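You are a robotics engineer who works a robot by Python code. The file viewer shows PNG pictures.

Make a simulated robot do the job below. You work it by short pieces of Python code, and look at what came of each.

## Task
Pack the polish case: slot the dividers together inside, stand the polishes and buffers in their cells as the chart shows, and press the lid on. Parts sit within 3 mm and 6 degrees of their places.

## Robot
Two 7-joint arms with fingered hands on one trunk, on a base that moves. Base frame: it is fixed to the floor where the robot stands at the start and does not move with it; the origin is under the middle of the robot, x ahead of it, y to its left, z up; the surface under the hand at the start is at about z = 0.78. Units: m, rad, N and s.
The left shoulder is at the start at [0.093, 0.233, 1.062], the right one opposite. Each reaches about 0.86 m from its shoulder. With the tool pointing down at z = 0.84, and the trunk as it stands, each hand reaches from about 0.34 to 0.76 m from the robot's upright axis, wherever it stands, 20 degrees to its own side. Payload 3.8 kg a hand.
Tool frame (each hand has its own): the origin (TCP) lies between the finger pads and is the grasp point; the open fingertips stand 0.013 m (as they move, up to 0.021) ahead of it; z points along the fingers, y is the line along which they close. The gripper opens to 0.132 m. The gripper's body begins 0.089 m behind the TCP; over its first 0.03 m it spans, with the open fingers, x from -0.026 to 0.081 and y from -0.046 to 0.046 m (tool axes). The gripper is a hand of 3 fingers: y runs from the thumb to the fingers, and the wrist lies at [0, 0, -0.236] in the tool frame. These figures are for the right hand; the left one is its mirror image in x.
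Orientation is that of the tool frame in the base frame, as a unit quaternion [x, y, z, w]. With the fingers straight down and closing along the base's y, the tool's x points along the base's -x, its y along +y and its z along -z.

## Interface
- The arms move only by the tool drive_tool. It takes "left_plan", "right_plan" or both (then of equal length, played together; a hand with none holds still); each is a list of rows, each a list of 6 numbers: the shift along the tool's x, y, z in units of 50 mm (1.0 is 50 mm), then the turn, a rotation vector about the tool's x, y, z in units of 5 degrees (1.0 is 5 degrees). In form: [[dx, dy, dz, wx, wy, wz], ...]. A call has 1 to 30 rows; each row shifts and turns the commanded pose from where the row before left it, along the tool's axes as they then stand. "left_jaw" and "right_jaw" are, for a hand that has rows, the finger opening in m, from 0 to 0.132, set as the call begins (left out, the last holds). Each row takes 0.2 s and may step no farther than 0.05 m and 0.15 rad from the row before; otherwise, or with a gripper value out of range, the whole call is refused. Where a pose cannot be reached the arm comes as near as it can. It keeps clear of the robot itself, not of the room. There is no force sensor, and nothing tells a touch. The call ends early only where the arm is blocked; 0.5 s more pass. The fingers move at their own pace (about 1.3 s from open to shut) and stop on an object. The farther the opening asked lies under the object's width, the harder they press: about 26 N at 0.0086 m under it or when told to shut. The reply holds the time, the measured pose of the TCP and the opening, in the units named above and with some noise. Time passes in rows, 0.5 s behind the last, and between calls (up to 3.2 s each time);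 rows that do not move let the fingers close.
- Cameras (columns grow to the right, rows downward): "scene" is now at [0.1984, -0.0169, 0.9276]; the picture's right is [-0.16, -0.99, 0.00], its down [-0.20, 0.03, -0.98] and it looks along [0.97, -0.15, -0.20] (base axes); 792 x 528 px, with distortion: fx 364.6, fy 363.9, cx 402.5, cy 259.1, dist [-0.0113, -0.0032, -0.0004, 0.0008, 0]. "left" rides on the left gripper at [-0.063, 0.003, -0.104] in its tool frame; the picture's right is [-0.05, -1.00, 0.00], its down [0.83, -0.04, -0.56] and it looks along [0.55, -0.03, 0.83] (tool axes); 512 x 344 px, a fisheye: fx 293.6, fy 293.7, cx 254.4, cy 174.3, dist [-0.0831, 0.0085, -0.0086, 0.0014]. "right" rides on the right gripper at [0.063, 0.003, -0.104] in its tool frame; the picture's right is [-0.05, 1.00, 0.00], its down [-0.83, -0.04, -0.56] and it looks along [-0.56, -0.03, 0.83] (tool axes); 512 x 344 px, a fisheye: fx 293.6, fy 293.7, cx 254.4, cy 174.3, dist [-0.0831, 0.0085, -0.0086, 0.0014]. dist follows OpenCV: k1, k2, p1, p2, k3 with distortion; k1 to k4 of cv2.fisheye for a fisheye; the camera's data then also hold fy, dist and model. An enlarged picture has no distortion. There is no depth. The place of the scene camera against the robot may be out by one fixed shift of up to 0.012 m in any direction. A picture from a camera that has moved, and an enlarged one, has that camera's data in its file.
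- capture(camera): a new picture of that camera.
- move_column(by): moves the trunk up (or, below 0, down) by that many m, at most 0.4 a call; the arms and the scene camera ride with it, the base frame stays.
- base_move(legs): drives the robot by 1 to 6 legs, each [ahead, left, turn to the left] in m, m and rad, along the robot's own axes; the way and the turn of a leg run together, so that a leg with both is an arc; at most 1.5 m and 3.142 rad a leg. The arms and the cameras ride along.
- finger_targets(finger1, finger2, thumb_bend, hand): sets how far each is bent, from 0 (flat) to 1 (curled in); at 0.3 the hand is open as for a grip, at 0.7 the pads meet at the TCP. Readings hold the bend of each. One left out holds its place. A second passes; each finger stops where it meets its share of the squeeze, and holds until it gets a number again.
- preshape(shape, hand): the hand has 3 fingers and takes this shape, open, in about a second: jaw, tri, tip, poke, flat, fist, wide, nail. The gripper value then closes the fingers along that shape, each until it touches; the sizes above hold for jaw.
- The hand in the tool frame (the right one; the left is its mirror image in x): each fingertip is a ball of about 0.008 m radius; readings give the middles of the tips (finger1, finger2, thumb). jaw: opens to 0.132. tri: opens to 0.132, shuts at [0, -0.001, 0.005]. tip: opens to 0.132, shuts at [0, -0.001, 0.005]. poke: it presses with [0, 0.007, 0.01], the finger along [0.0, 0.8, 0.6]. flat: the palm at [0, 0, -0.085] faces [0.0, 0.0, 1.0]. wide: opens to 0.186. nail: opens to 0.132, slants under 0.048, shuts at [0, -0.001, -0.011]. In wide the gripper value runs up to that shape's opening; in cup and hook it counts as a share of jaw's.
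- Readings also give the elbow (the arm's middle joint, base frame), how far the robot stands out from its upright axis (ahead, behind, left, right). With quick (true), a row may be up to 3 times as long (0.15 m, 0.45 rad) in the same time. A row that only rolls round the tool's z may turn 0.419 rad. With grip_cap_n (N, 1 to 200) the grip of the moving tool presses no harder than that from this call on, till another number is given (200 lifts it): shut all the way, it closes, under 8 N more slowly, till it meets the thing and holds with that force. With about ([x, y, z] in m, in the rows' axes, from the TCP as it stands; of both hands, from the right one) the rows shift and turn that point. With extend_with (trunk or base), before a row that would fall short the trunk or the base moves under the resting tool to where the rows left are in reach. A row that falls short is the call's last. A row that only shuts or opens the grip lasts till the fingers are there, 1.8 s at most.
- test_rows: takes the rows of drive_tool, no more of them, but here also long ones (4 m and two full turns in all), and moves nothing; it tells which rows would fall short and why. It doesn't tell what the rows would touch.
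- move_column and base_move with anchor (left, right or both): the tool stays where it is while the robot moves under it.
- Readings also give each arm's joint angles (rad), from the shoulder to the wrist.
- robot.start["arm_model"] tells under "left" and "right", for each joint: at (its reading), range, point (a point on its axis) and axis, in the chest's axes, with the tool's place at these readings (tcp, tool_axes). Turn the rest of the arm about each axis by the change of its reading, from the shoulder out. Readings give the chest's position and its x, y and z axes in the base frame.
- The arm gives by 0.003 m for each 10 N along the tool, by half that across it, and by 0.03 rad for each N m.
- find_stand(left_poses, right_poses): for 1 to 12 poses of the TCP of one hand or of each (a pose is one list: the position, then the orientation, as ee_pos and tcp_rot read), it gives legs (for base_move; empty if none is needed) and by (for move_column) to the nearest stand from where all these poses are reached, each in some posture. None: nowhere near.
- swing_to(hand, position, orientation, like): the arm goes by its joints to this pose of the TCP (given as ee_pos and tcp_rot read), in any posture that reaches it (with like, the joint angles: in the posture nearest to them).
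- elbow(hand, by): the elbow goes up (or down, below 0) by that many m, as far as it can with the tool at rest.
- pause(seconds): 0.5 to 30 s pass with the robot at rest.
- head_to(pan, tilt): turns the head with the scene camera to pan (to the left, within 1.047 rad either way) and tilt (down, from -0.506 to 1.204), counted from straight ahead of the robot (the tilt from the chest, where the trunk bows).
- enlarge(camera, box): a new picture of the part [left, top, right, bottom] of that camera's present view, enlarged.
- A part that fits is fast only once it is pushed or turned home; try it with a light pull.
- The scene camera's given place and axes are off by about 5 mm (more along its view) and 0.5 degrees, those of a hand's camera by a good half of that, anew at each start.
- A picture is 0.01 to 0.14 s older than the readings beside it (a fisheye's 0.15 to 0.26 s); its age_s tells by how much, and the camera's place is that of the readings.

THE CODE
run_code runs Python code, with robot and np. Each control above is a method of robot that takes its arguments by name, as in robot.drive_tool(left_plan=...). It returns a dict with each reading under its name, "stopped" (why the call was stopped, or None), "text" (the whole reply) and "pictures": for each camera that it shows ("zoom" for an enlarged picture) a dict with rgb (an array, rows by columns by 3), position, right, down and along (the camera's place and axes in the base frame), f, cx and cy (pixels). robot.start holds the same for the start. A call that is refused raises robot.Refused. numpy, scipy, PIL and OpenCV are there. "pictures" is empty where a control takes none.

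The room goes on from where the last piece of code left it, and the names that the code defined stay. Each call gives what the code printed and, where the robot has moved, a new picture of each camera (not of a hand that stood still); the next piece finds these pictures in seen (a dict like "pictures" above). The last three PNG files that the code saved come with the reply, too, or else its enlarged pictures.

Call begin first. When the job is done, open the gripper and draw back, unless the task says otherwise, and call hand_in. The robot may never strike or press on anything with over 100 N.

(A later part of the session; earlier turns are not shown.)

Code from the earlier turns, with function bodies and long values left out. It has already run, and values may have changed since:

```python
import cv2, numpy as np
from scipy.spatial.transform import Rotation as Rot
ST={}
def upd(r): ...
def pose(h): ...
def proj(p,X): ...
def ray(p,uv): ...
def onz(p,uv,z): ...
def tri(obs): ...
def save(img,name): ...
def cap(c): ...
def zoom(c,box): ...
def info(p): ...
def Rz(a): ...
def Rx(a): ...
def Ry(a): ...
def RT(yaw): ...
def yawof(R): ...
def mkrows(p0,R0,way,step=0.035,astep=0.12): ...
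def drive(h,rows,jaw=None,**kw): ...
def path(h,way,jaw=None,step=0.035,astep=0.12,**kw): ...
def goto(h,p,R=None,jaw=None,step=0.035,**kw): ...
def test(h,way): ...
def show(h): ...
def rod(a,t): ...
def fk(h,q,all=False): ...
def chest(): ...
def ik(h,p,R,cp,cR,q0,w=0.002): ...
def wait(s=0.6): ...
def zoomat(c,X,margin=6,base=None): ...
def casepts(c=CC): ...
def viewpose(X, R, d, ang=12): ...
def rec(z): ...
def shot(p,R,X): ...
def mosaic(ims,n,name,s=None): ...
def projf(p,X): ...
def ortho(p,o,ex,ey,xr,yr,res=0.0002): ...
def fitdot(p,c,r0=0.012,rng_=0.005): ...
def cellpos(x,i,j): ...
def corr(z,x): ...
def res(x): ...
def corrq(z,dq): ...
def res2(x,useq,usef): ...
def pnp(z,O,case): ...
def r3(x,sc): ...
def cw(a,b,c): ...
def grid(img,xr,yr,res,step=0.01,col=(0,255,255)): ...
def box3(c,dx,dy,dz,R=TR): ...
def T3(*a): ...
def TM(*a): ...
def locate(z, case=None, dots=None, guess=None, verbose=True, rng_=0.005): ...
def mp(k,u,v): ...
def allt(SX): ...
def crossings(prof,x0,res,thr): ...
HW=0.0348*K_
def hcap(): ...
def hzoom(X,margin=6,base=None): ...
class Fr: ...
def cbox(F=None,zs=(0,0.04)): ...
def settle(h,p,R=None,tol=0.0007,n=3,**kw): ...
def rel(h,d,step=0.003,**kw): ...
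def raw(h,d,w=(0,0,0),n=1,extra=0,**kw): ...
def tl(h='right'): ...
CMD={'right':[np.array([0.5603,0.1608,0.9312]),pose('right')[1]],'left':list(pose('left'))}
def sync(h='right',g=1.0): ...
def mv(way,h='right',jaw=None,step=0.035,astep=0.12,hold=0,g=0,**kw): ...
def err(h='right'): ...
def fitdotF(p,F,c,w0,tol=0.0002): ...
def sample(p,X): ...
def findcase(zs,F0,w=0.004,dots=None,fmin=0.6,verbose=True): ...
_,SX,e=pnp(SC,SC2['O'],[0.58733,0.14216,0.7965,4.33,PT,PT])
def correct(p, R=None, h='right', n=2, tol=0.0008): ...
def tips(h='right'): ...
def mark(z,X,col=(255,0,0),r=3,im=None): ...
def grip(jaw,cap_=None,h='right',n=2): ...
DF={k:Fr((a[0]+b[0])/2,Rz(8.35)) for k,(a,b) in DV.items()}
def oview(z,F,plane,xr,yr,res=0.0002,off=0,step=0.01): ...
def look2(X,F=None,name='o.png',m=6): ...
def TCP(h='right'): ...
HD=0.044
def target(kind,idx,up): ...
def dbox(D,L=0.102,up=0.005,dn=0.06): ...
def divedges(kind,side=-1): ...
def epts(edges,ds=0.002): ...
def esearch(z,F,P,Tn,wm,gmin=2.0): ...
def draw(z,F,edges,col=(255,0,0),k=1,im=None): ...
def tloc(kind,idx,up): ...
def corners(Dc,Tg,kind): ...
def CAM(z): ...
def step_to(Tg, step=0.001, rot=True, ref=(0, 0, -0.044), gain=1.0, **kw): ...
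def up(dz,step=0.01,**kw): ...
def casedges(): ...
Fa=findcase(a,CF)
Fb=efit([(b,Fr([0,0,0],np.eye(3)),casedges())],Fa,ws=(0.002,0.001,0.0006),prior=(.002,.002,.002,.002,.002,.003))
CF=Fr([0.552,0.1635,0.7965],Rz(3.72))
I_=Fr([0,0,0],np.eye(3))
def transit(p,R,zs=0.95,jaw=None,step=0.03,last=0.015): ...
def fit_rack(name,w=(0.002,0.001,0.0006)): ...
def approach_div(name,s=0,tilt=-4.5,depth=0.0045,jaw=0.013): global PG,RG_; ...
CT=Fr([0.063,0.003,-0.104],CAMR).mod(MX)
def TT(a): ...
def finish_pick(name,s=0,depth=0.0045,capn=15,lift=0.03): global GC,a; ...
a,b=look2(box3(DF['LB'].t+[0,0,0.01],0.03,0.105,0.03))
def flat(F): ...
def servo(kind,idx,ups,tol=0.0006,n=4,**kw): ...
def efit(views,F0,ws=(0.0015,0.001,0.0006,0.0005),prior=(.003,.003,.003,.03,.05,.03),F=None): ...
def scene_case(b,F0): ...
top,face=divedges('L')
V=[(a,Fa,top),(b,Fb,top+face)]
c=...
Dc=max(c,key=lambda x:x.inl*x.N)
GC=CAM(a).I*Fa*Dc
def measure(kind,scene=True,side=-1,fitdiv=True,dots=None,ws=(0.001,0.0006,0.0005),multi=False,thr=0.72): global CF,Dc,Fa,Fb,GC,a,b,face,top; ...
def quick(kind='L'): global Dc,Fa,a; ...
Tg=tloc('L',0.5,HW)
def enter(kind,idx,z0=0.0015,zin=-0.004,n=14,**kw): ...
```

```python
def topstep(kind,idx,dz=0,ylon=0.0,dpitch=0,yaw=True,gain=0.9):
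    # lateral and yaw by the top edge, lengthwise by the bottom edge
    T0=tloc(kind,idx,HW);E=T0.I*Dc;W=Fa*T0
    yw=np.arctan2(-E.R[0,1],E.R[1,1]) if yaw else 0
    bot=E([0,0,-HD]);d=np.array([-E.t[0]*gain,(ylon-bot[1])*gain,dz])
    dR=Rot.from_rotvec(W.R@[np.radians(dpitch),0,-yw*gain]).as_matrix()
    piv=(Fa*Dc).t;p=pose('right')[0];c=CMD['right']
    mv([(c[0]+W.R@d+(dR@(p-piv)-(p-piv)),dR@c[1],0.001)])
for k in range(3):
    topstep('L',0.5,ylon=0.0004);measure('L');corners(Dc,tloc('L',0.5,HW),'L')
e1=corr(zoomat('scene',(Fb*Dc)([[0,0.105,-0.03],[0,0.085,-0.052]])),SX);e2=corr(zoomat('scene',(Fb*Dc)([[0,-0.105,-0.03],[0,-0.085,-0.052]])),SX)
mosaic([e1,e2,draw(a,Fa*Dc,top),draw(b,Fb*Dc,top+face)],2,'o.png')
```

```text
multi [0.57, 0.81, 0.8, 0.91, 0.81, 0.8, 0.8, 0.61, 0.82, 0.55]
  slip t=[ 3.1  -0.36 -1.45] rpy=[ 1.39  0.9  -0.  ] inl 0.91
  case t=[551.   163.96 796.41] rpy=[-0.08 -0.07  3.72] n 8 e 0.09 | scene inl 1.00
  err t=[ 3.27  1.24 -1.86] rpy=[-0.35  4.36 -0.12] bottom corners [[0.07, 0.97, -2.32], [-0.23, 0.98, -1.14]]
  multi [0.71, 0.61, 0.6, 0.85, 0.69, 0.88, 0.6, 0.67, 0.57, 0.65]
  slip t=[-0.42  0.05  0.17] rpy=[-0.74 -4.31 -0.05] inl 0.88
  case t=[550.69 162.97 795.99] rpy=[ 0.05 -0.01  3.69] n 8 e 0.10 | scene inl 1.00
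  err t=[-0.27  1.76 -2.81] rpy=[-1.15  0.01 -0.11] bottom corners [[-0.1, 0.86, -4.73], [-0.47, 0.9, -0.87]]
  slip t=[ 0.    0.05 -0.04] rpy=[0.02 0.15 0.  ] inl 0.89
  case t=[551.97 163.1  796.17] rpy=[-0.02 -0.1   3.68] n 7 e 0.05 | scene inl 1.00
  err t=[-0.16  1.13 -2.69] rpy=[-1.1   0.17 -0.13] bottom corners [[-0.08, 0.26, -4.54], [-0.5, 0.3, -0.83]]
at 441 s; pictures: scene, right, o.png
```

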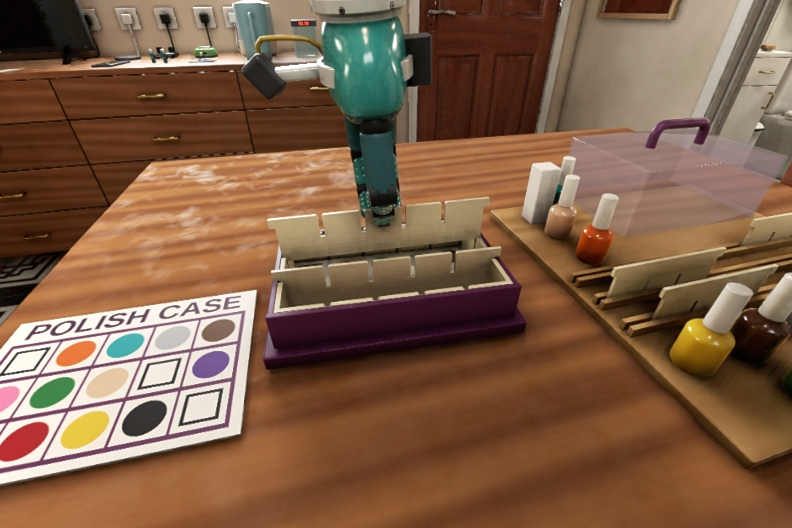

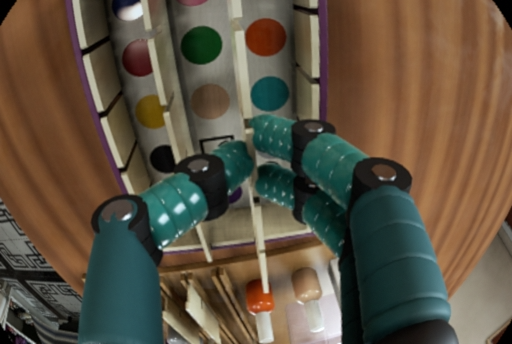

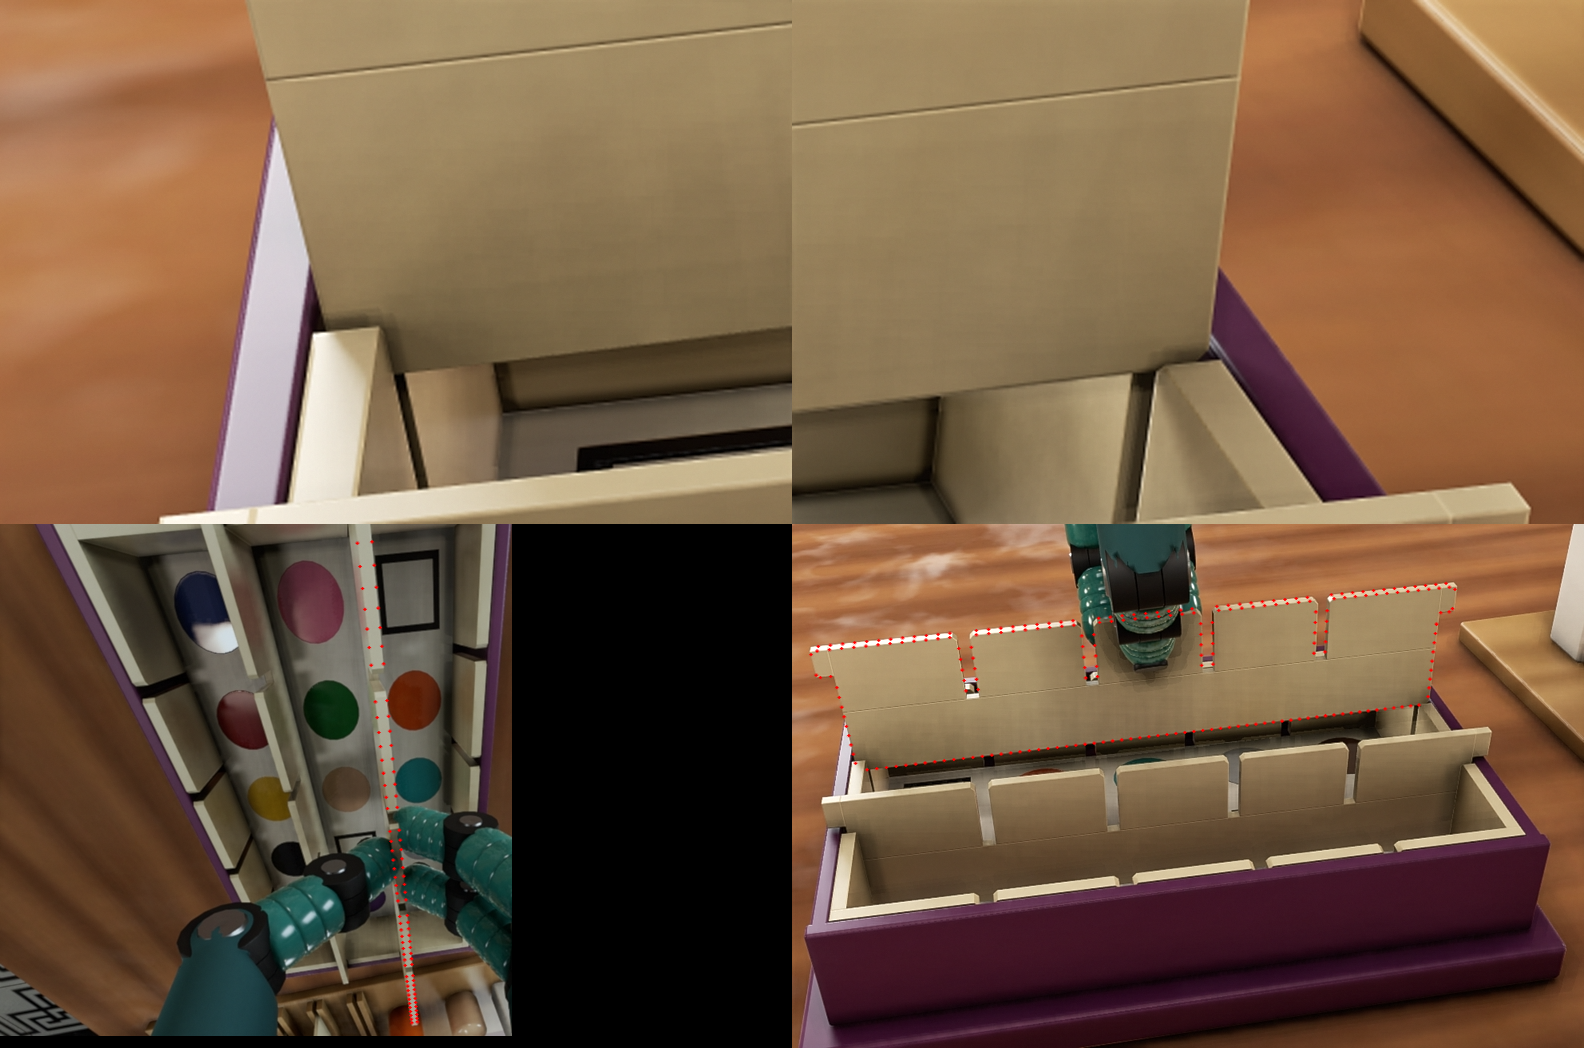

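```python
topstep('L',0.5,dz=-0.003,ylon=0.0002,dpitch=0.8);measure('L',multi=True);c=corners(Dc,tloc('L',0.5,HW),'L')
if c[:,2].max()<-0.003:
    topstep('L',0.5,dz=-0.008,ylon=0.0,yaw=False);measure('L',multi=True);c=corners(Dc,tloc('L',0.5,HW),'L')
mosaic([draw(a,Fa*Dc,top),draw(b,Fb*Dc,top+face)],2,'o.png')
```

```text
multi [0.87, 0.87, 0.73, 0.74, 0.87, 0.87, 0.87, 0.63, 0.59, 0.65]
  slip t=[-0.05 -0.09 -0.06] rpy=[ 0.17 -0.44 -0.33] inl 0.87
  case t=[551.15 163.62 794.88] rpy=[-0.03 -0.08  3.74] n 7 e 0.05 | scene inl 1.00
  err t=[-0.14  0.97 -5.16] rpy=[ 0.02 -0.03 -0.02] bottom corners [[-0.08, 0.98, -5.12], [-0.14, 0.98, -5.19]]
  multi [0.72, 0.72, 0.59, 0.66, 0.72, 0.76, 0.78, 0.73, 0.65, 0.66]
  slip t=[-0.15 -0.01 -0.1 ] rpy=[0.7  0.4  0.02] inl 0.78
  case t=[552.17 163.92 795.41] rpy=[-0.04 -0.09  3.71] n 7 e 0.06 | scene inl 1.00
  err t=[  0.06   0.51 -13.78] rpy=[0.66 0.32 0.01] bottom corners [[-0.2, 1.01, -12.67], [-0.17, 1.02, -14.88]]
at 446 s; pictures: scene, right, o.png
```

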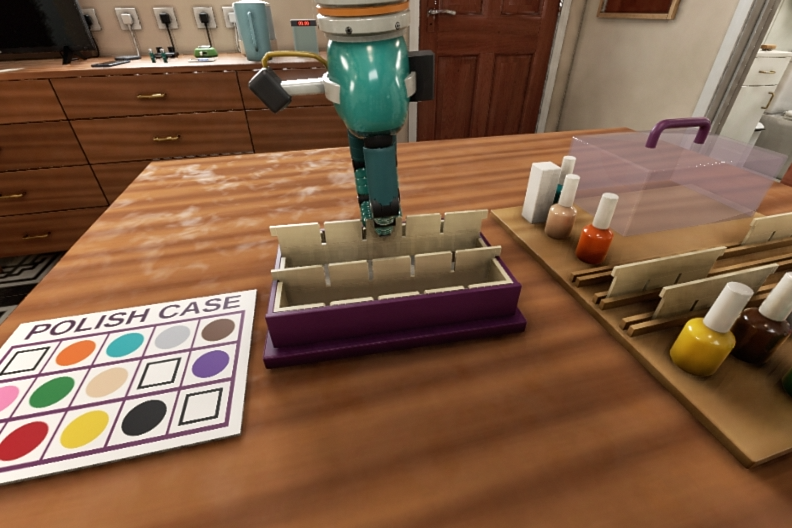

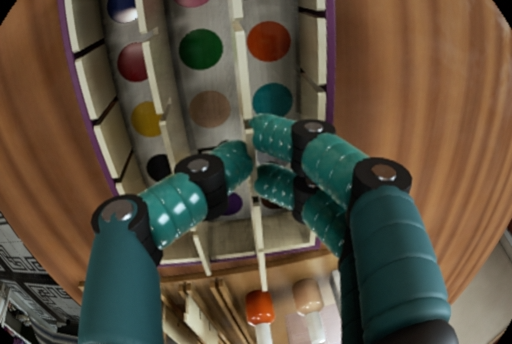

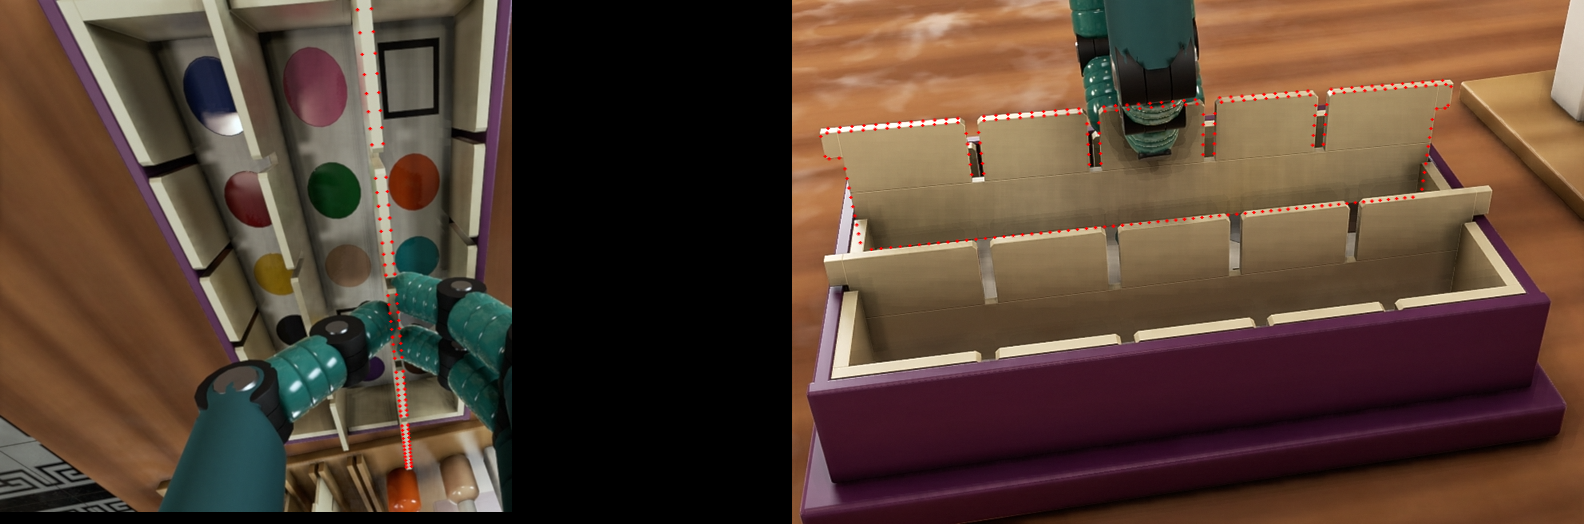

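```python
topstep('L',0.5,dz=-0.009,ylon=0.0,yaw=False);measure('L',multi=True,thr=0);print(tloc('L',0.5,0).I*Dc)
for k in range(3):
    E=tloc('L',0.5,0).I*Dc
    if k>0 and abs(E.t[1])<0.0004 and E.t[2]<0.003: break
    c=CMD['right'];mv([(c[0]+Fa.R@[-E.t[0]*.8,-E.t[1]*.9,0.0018-E.t[2]],c[1],0.001)]);measure('L',thr=0);print(tloc('L',0.5,0).I*Dc)
grip(0.012,n=3);up(0.02,0.004);up(0.04);wait()
def seated(kind,idx,name='o.png'):
    global a,b,Fa,Fb
    a=hzoom(cbox());Fa=findcase(a,CF,verbose=False);b=corr(zoomat('scene',cbox(zs=(0,0.05))),SX);Fb=scene_case(b,Fa)
    top,face=divedges(kind);face=[e for e in face if min(e[0][2],e[1][2])>-0.02]
    T0=tloc(kind,idx,0)
    c=[efit([(a,Fa,top),(b,Fb,top+face)],T0.mod(np.array([0,0,dz,0,0,0])),prior=(.0005,.001,.003,.02,.005,.005)) for dz in(0,0.002,0.005,0.009,0.014)]
    D=max(c,key=lambda x:x.inl*x.N);print('seat',kind,idx,T0.I*D,'inl',[round(float(x.inl),2) for x in c])
    mosaic([draw(a,Fa*D,top),draw(b,Fb*D,top+face)],2,name);return T0.I*D
seated('L',-0.5);seated('L',0.5)
```

```text
multi [0.73, 0.75, 0.7, 0.62, 0.71, 0.76, 0.57, 0.68, 0.57, 0.66]
  slip t=[-0.05  0.12  0.01] rpy=[-0.02 -2.32  0.01] inl 0.76
  case t=[551.46 162.14 796.55] rpy=[-0.01 -0.14  3.59] n 7 e 0.05 | scene inl 1.00
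t=[-0.54  0.01 11.36] rpy=[ 0.67 -2.03 -0.03]
  slip t=[-0.03  0.01 -0.01] rpy=[-0.31 -0.79  0.01] inl 0.82
  case t=[552.14 163.33 796.56] rpy=[-0.02 -0.16  3.74] n 7 e 0.10 | scene inl 1.00
t=[-0.04  0.8   1.17] rpy=[ 0.34 -2.73 -0.04]
  slip t=[ 0.01 -0.02 -0.06] rpy=[ 0.36 -0.18 -0.02] inl 0.82
  case t=[551.82 163.56 796.41] rpy=[-0.01 -0.08  3.71] n 6 e 0.07 | scene inl 1.00
t=[-0.09 -0.22  1.05] rpy=[ 0.7  -2.88 -0.08]
gap 0.011 [[0.0127, 0.0146, 0.0049], [-0.0122, 0.0139, 0.0044], [-0.0001, -0.0151, 0.0036]]
seat L -0.5 t=[ 0.36 -0.31 -0.19] rpy=[-0.02 -0.48 -0.02] inl [0.91, 0.79, 0.84, 0.7, 0.61]
seat L 0.5 t=[ 0.5  -0.14 -0.13] rpy=[-0.01 -0.77 -0.  ] inl [0.82, 0.78, 0.74, 0.7, 0.81]
at 458 s; pictures: scene, right, o.png
```

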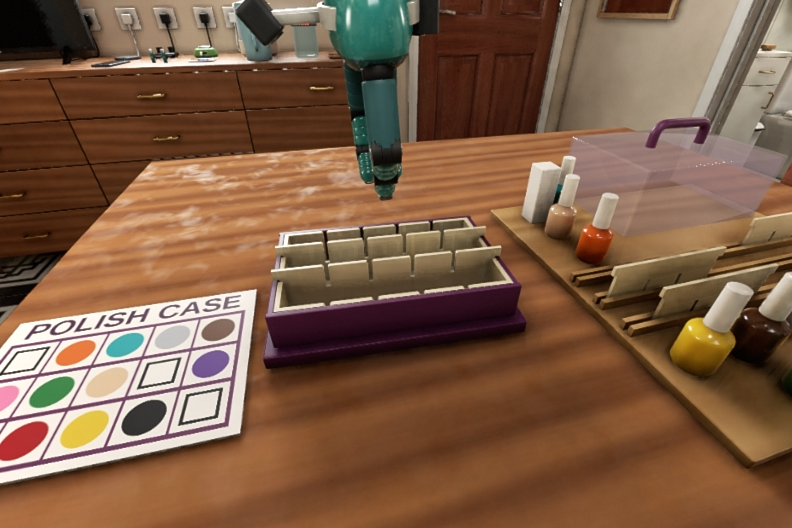

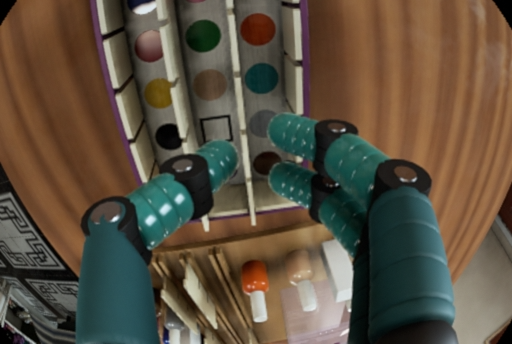

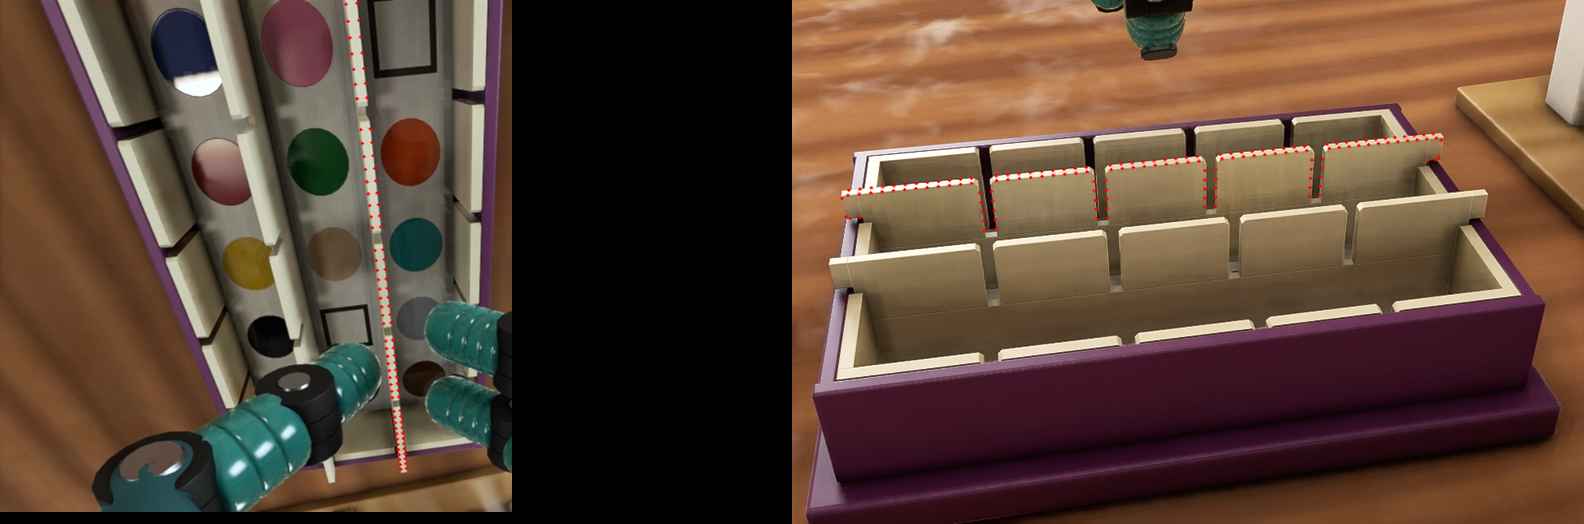

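```python
def fit_rack(name,w=(0.002,0.001,0.0006)):
    F=DF[name];top,face=divedges(name[0]);wait(0.7)
    a=hzoom(F([[0,.07,0],[0,-.07,0],[0.02,0,0],[-0.02,0,0]]))
    c=[efit([(a,I_,top)],F.mod(np.array([dx,0,0,0,0,0])),ws=w,prior=(.003,1e-5,1e-5,1e-5,1e-5,.005)) for dx in(0,-.0015,.0015)]
    F1=max(c,key=lambda x:x.inl);print(name,'shift %.2f mm %.2f deg'%((F.I*F1).t[0]*1000,np.degrees((F.I*F1).R[1,0])),'inl',[round(float(x.inl),2) for x in c])
    return a,F1
def finish_pick(name,s=0,depth=0.005,capn=22,lift=0.03):
    global GC,a
    for dz in(0.005,0.0):
        a,F=fit_rack(name,(0.0015,0.001,0.0006));DF[name]=F
        want=F([0.001,s,-depth+0.0043+dz]);d=want-TT(a).t;print('d',(d*1000).round(1))
        c=CMD['right'];mv([(c[0]+d*[1,1,0],c[1],0.001),(c[0]+d,c[1],0.0015)])
    a,F=fit_rack(name,(0.0015,0.001,0.0006));DF[name]=F;print('tcp in divider',(F.inv(TT(a).t)*1000).round(1))
    grip(0.0,capn,n=4);wait(0.5)
    g=TT(a).I*F;g.t[1]=np.mean([np.mean(np.array(ST['right_fingertips'])[:2,1]),ST['right_fingertips'][2][1]])
    up(0.012,0.002);up(lift-0.012,0.006);wait()
    GC=CT.I*g;a=hzoom((TCP()*g)([[0,.07,0],[0,-.07,0],[0.02,0,0],[-0.02,0,0]]));top,_=divedges(name[0])
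    c=[efit([(a,CAM(a),top)],GC.mod(np.array([dx,0,0,0,0,dy])),ws=(0.0015,0.001,0.0006),prior=(.003,1e-5,1e-5,1e-5,1e-5,.03)) for dx in(0,-.0015,.0015) for dy in(-.025,0,.025)]
    GC=max(c,key=lambda x:x.inl);print('in tool',CT*GC,GC.inl)
upd(robot.head_to(pan=-0.6,tilt=0.55))
o=approach_div('S2',tilt=-4);save(o,'o2.png');finish_pick('S2');a,b=look2(box3(DF['S2'].t+[0,0,0.01],0.03,0.07,0.03))
```

```text
S2 shift 0.83 mm -0.17 deg inl [0.83, 0.68, 0.82]
S2 shift 1.91 mm 0.03 deg inl [0.8, 0.8, 1.0]
tips [[12.8, 13.0, 11.2], [11.1, -10.7, 11.4], [-17.9, 1.4, 10.1]]
S2 shift 0.05 mm 0.01 deg inl [0.99, 0.99, 0.82]
d [ 3.2  0.1 -9.9]
S2 shift -2.38 mm -0.01 deg inl [0.64, 0.99, 0.57]
d [-3.6 -1.3 -6.2]
S2 shift 0.73 mm -0.03 deg inl [0.84, 0.58, 0.84]
tcp in divider [ 0.7 -1.2 -0.8]
gap 0.0 [[0.0122, 0.007, 0.005], [-0.012, 0.0068, 0.0057], [0.0, -0.006, 0.0032]]
in tool t=[ 1.18  0.74 -0.79] rpy=[179.93  -4.17  89.5 ] 0.9051724137931034
at 480 s; pictures: scene, right, o2.png, o.png
```

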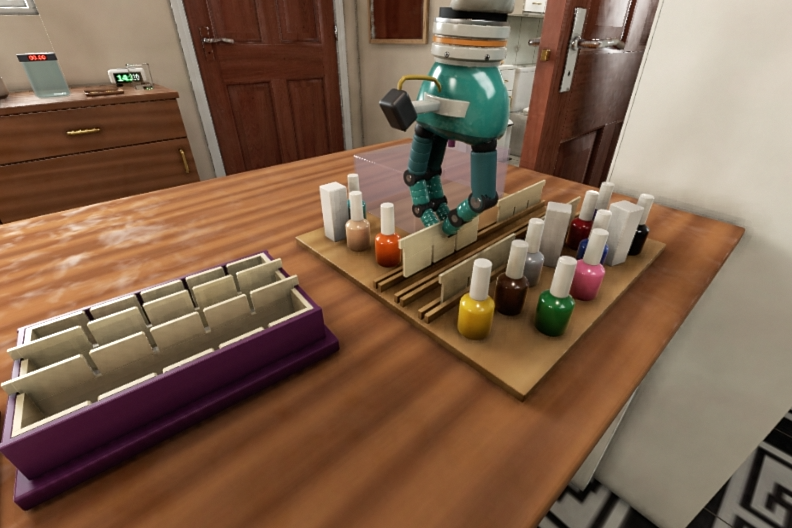

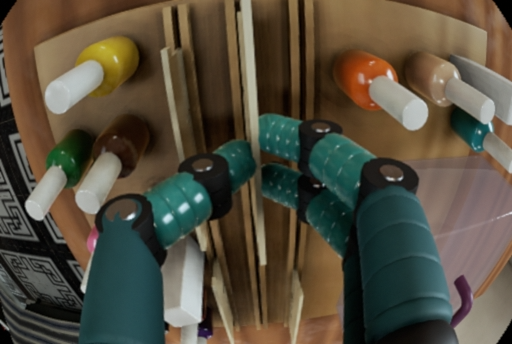

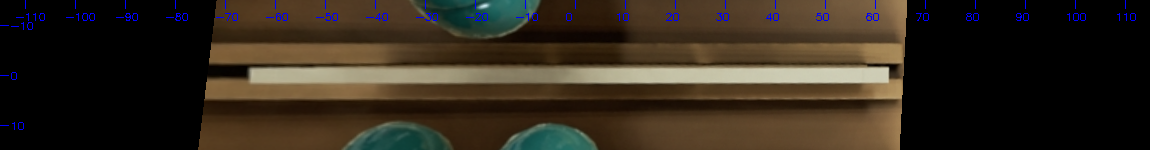

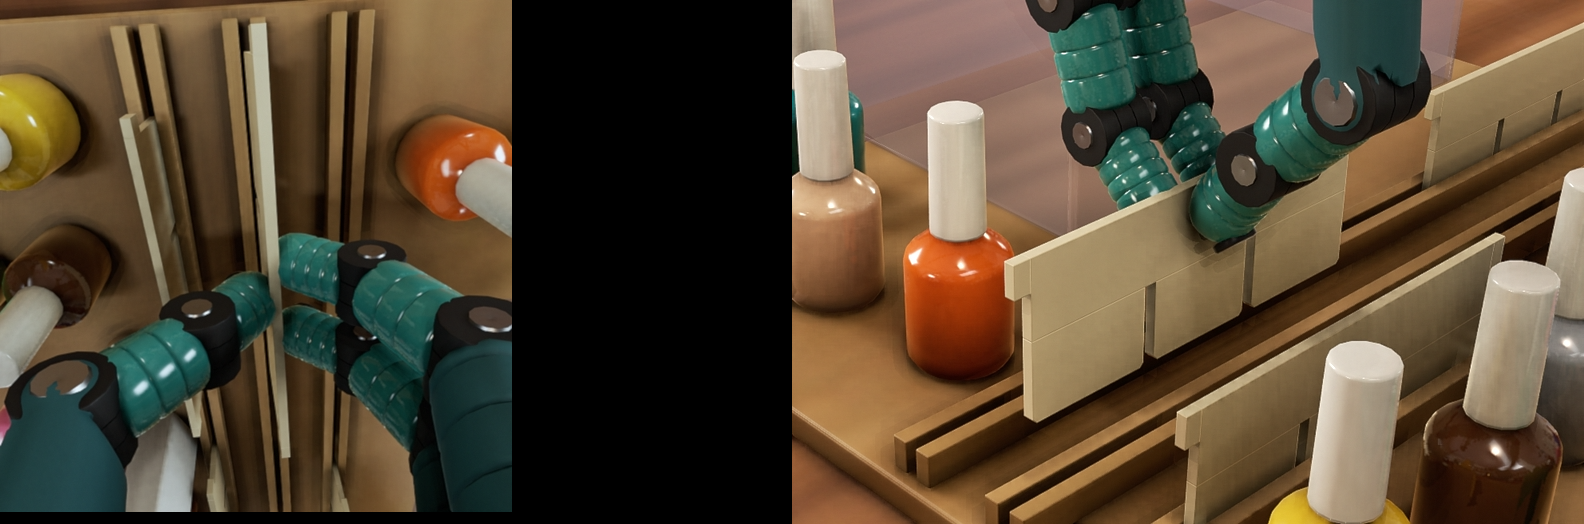

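```python
def show_face():
    g=CT*GC;T=CF*Fr([0,0,HD+0.044+0.012],np.eye(3))*g.I
    transit(T.t,T.R,zs=0.94,step=0.025,last=0.008);upd(robot.head_to(pan=-0.12,tilt=0.6))
    measure('S',multi=True);measure('S',multi=True);print(CT*GC)
    mosaic([draw(a,Fa*Dc,top),draw(b,Fb*Dc,top+face)],2,'o.png')
show_face()
```

```text
multi [0.88, 0.89, 0.78, 0.78, 0.89, 0.89, 0.89, 0.89, 0.75, 0.73]
  slip t=[-0.15 -0.12  1.54] rpy=[-0.11  1.12 -0.12] inl 0.89
  case t=[552.5  163.81 795.46] rpy=[-0.08  0.1   3.74] n 6 e 0.09 | scene inl 1.00
  multi [0.88, 0.9, 0.85, 0.78, 0.89, 0.89, 0.89, 0.89, 0.74, 0.71]
  slip t=[-0.   -0.1  -0.01] rpy=[ 0.   -0.01 -0.01] inl 0.90
  case t=[552.51 163.78 795.48] rpy=[-0.07  0.06  3.73] n 7 e 0.10 | scene inl 1.00
t=[ 0.96  0.7  -2.33] rpy=[179.81  -5.28  89.63]
at 488 s; pictures: scene, right, o.png
```

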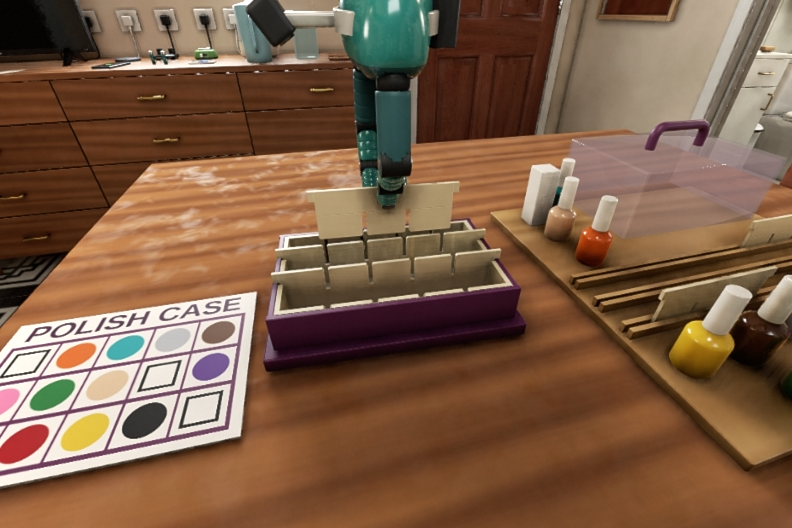

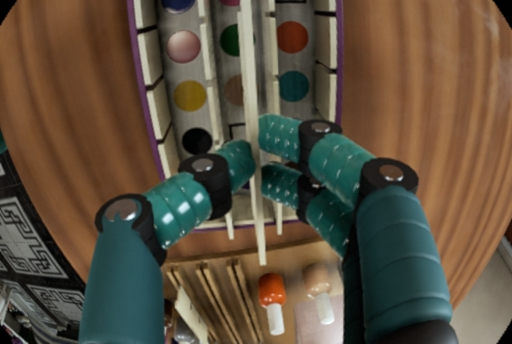

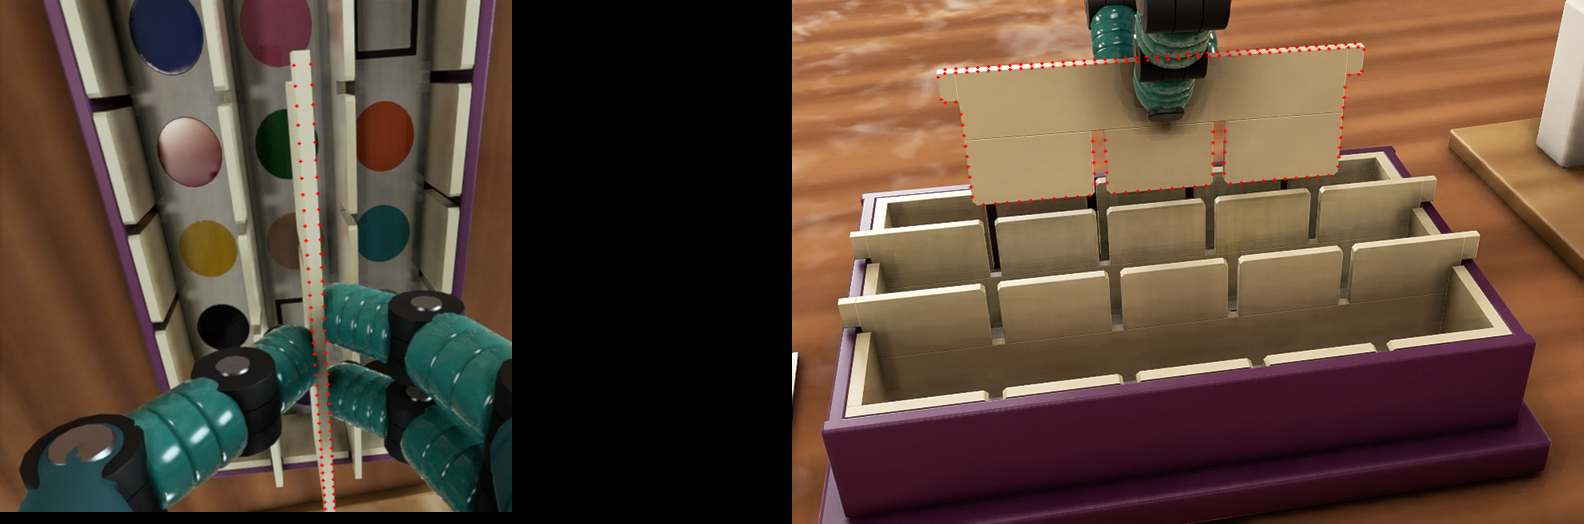

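```python
def sedges(side):
    top,face=divedges('S',side);Lb=0.0588;Le=Lb+0.005
    top=top+[([-0.001,s_*Le,0],[0.001,s_*Le,0]) for s_ in(-1,1)]*4
    end=[([x,Lb,-0.014],[x,Lb,-0.042]) for x in(-.0015,.0015)]*2+[([x,Le,-0.001],[x,Le,-0.008]) for x in(-.0015,.0015)]+[([-0.001,Lb,-HD],[0.001,Lb,-HD])]
    return top,end+[e for e in face if abs(e[0][2]+HD)<1e-6 or (e[0][1]<-0.058 and e[1][1]<-0.058)]
def measS(multi=True):
    global GC,a,b,Fa,Fb,Dc,top,face
    wait(0.7);a=hzoom(cbox());Fa=findcase(a,CF,verbose=False,fmin=0.5);D=CAM(a)*GC
    b=corr(zoomat('scene',np.vstack([cbox(),dbox(D,0.064)])),SX);Fb=scene_case(b,Fa);Dc=Fa.I*D
    side=1 if (Fb*Dc).inv(b['position'])[0]>0 else -1
    top,face=sedges(side);V=[(a,Fa,top),(b,Fb,top+face)];pr=(.001,.0007,.0007,.01,.02,.01)
    c=[efit(V,Dc,ws=(0.001,0.0006,0.0005),prior=pr)]
    if multi: c+=[efit(V,Dc.mod(np.array([dx,0,0,rx,ry,0])),ws=(0.0015,0.001,0.0005),prior=pr) for dx,rx,ry in[(-.0015,0,0),(.0015,0,0),(0,0,.04),(0,0,-.04),(0,.04,0),(0,-.04,0)]]
    D1=max(c,key=lambda x:x.inl*x.N+(5 if x is c[0] else 0))
    print('  slip',Dc.I*D1,'inl',[round(float(x.inl),2) for x in c]);Dc=D1;GC=CAM(a).I*Fa*Dc
    print('  case',Fa,'n',Fa.n,'e %.2f'%Fa.e,'scene %.2f'%Fb.e);return Dc
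def pic2(name='o.png'): mosaic([draw(a,Fa*Dc,top),draw(b,Fb*Dc,top+face)],2,name)
def over_slot(idx):
    g=CT*GC;T=CF*tloc('S',idx,0.044+0.012)*g.I;mv([(T.t,T.R,0.015)],astep=0.1);measS()
    Tg=tloc('S',idx,0.044+0.005);step_to(Tg);measS();corners(Dc,tloc('S',idx,0.044),'S');pic2()
over_slot(-1.5)
```

```text
slip t=[-0.    0.16 -0.15] rpy=[-0.06  0.23  0.09] inl [0.88, 0.88, 0.86, 0.88, 0.87, 0.87, 0.88]
  case t=[551.52 163.91 796.57] rpy=[0.02 0.03 3.64] n 8 e 0.07 scene 1.00
  slip t=[-0.07  0.02  0.05] rpy=[0.07 0.05 0.01] inl [0.87, 0.87, 0.89, 0.88, 0.73, 0.9, 0.87]
  case t=[552.29 162.91 796.37] rpy=[-0.02 -0.    3.62] n 8 e 0.07 scene 1.00
  err t=[0.27 1.06 6.02] rpy=[ 0.02  0.11 -0.23] bottom corners [[0.43, 1.08, 6.04], [-0.04, 1.08, 6.0]]
at 495 s; pictures: scene, right, o.png
```

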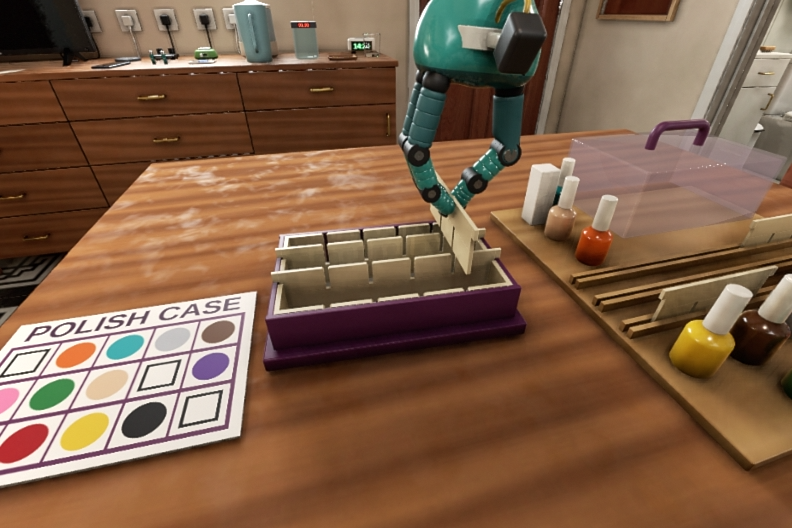

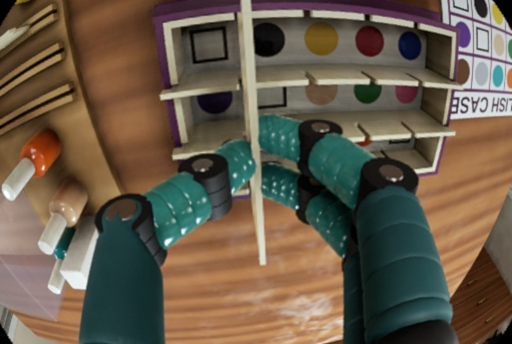

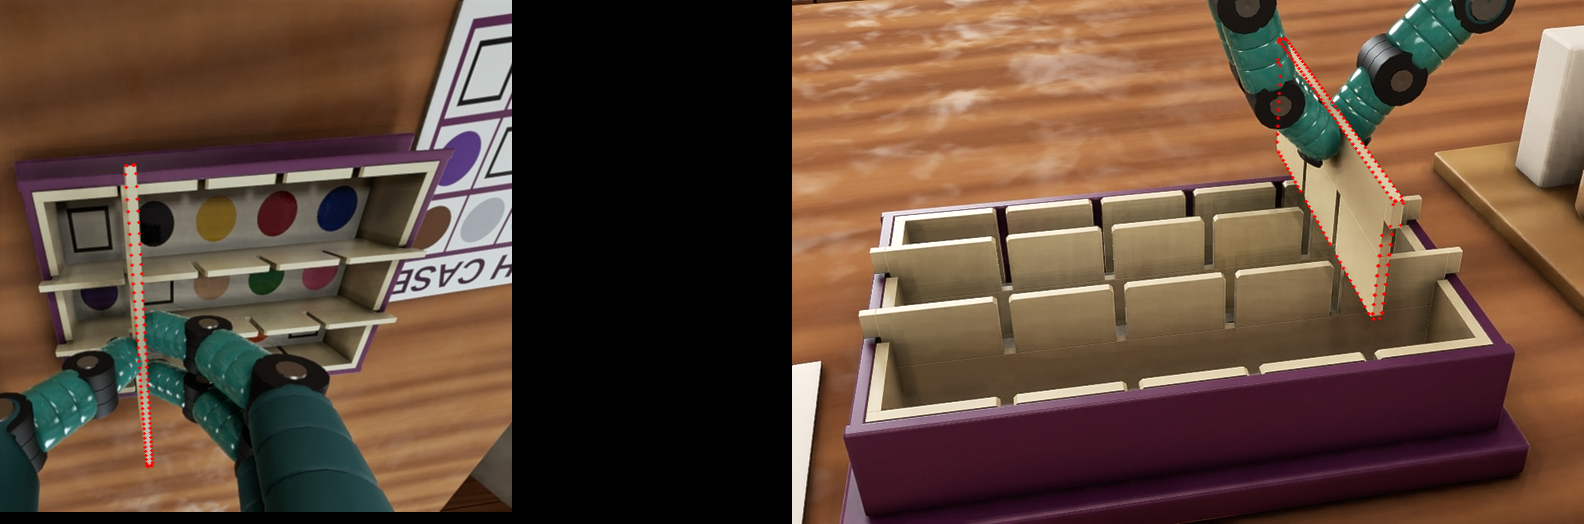

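```python
def stepS(idx,zb,gain=0.85):
    T0=tloc('S',idx,0);E=T0.I*Dc;W=Fa*T0;bot=E([0,0,-HD])+[0,0,HD];c=CMD['right']
    rv=Rot.from_matrix(E.R).as_rotvec()
    if bot[2]>HW+0.001:
        step_to(tloc('S',idx,zb),rot=np.linalg.norm(rv*[1,.6,1])>0.007,gain=gain)
    else:
        mv([(c[0]+W.R@[-E.t[0]*gain,-bot[1]*gain,zb-bot[2]],c[1],0.001)])
def descendS(idx,levels=(0.046,0.0415,0.0355,0.0325,0.029,0.0235,0.0205,0.0175),nmax=16):
    T0=tloc('S',idx,0);i=0
    c=corners(Dc,T0,'S')
    for k in range(nmax):
        zb=c[:,2].mean()
        while i<len(levels) and zb<levels[i]+0.0012: i+=1
        if i>=len(levels): print('DOWN');return True
        tight=0.034<zb<0.0375
        if tight and (np.abs(c[:,0]).max()>0.001 or abs(c[:,1].mean())>0.0007): z=max(zb,0.0352)
        else: z=levels[i]
        D0=GC;stepS(idx,z);print('aim %.1f'%(z*1000));measS();c=corners(Dc,T0,'S')
        E=T0.I*Dc;rv=np.degrees(Rot.from_matrix(E.R).as_rotvec())
        if abs(rv[0])>1.5 or abs(rv[1])>3 or Dc.inl<0.6 or c[:,2].mean()>z+0.003: print('CHECK');return False
    return False
print(descendS(-1.5));pic2();print(err())
```

```text
err t=[ 0.27  1.06 50.02] rpy=[ 0.02  0.11 -0.23] bottom corners [[0.43, 1.08, 50.04], [-0.04, 1.08, 50.0]]
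aim 46.0
  slip t=[ 0.02 -0.01 -0.05] rpy=[ 0.09  0.01 -0.02] inl [0.86, 0.65, 0.85, 0.88, 0.86, 0.84, 0.86]
  case t=[551.31 164.54 796.87] rpy=[0.07 0.06 3.72] n 8 e 0.08 scene 1.00
  err t=[ 1.19  0.88 46.21] rpy=[ 0.01  0.08 -0.24] bottom corners [[1.38, 0.89, 46.22], [0.89, 0.89, 46.19]]
aim 41.5
  slip t=[-0.15 -0.05 -0.09] rpy=[-0.03 -0.23  0.15] inl [0.85, 0.85, 0.71, 0.85, 0.85, 0.82, 0.86]
  case t=[551.45 164.26 795.78] rpy=[-0.01  0.03  3.77] n 8 e 0.05 scene 1.00
  err t=[-1.58 -0.45 40.61] rpy=[ 0.03 -0.16 -0.1 ] bottom corners [[-1.36, -0.42, 40.64], [-1.56, -0.42, 40.58]]
aim 35.5
  slip t=[-0.08  0.07  0.3 ] rpy=[ 0.1   0.1  -0.06] inl [0.85, 0.85, 0.58, 0.85, 0.76, 0.85, 0.85]
  case t=[551.83 162.23 796.22] rpy=[-0.04  0.04  3.63] n 7 e 0.04 scene 1.00
  err t=[-0.27  0.49 35.64] rpy=[ 0.13 -0.19 -0.15] bottom corners [[0.03, 0.59, 35.78], [-0.29, 0.59, 35.51]]
aim 32.5
  slip t=[ 0.04 -0.02 -0.27] rpy=[-0.11 -0.02  0.  ] inl [0.84, 0.47, 0.85, 0.75, 0.84, 0.86, 0.84]
  case t=[552.01 163.14 796.56] rpy=[0.   0.03 3.68] n 8 e 0.07 scene 1.00
  err t=[ 0.64 -0.66 33.26] rpy=[ 0.03 -0.06 -0.15] bottom corners [[0.84, -0.63, 33.29], [0.53, -0.63, 33.23]]
aim 29.0
  slip t=[-0.02  0.41  0.11] rpy=[-2.68  0.28  0.12] inl [0.81, 0.59, 0.67, 0.76, 0.83, 0.68, 0.85]
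  case t=[551.36 162.9  795.88] rpy=[-0.01  0.06  3.68] n 8 e 0.05 scene 1.00
  err t=[ 0.25  1.2  29.97] rpy=[-2.72  0.18  0.04] bottom corners [[0.06, -0.96, 27.23], [0.16, -0.83, 32.82]]
CHECK
False
[-0.41 -0.12  6.    0.22 -0.27 -0.48]
at 505 s; pictures: scene, right, o.png
```

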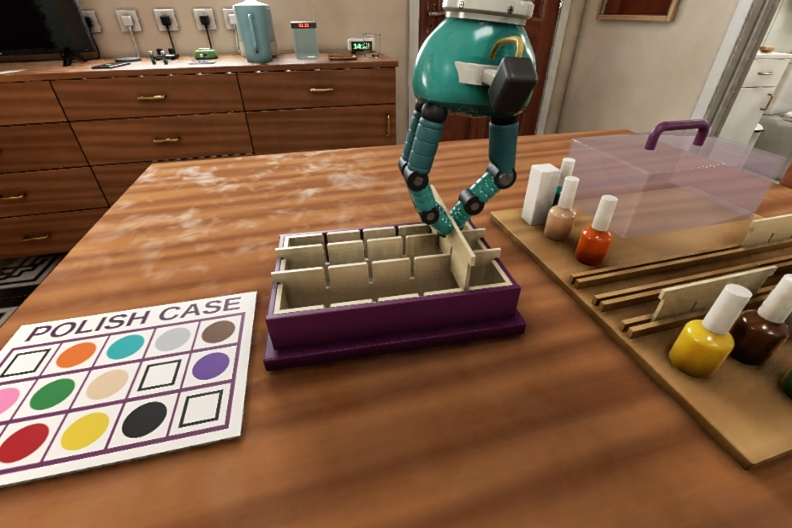

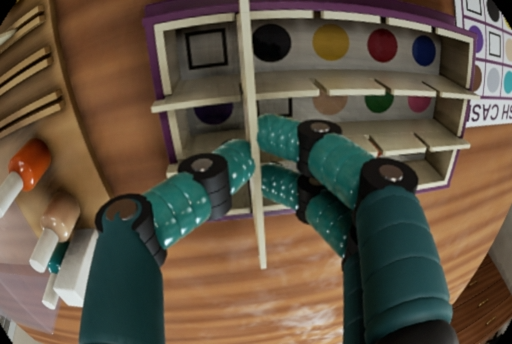

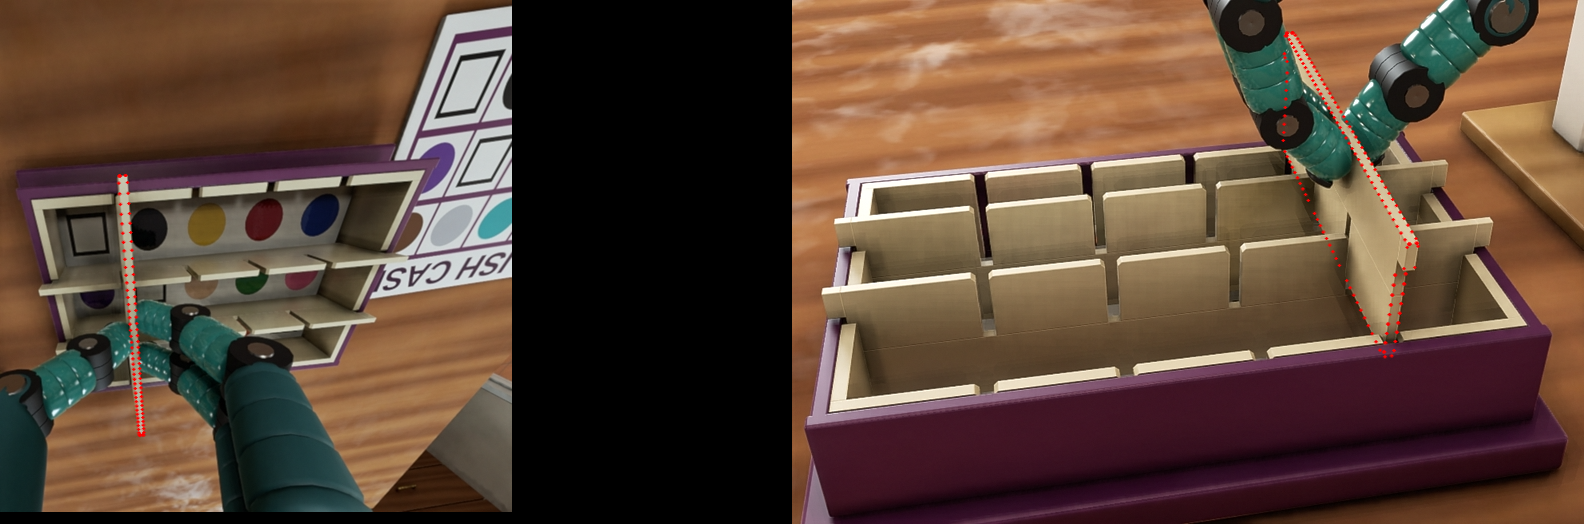

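```python
def nudge(idx,d,dpitch=0):
    W=Fa*tloc('S',idx,0);c=CMD['right'];dR=Rot.from_rotvec(W.R@[np.radians(dpitch),0,0]).as_matrix()
    mv([(c[0]+W.R@np.array(d,float),dR@c[1],0.001)]);measS();return corners(Dc,tloc('S',idx,0),'S')
c=nudge(-1.5,[-0.0002,0.0005,0.0025]);print(err())
```

```text
slip t=[-0.05 -0.4  -0.19] rpy=[ 2.43 -0.33 -0.19] inl [0.85, 0.56, 0.58, 0.81, 0.83, 0.82, 0.7]
  case t=[550.71 162.83 796.86] rpy=[-0.02  0.09  3.65] n 8 e 0.06 scene 1.00
  err t=[-0.31  0.   31.43] rpy=[-0.23 -0.17 -0.21] bottom corners [[0.04, -0.18, 31.19], [-0.39, -0.18, 31.66]]
[ 1.08  0.21  4.5   0.21 -0.16 -0.48]
at 506 s; pictures: scene, 998_zoom.png, 1000_zoom.png
```

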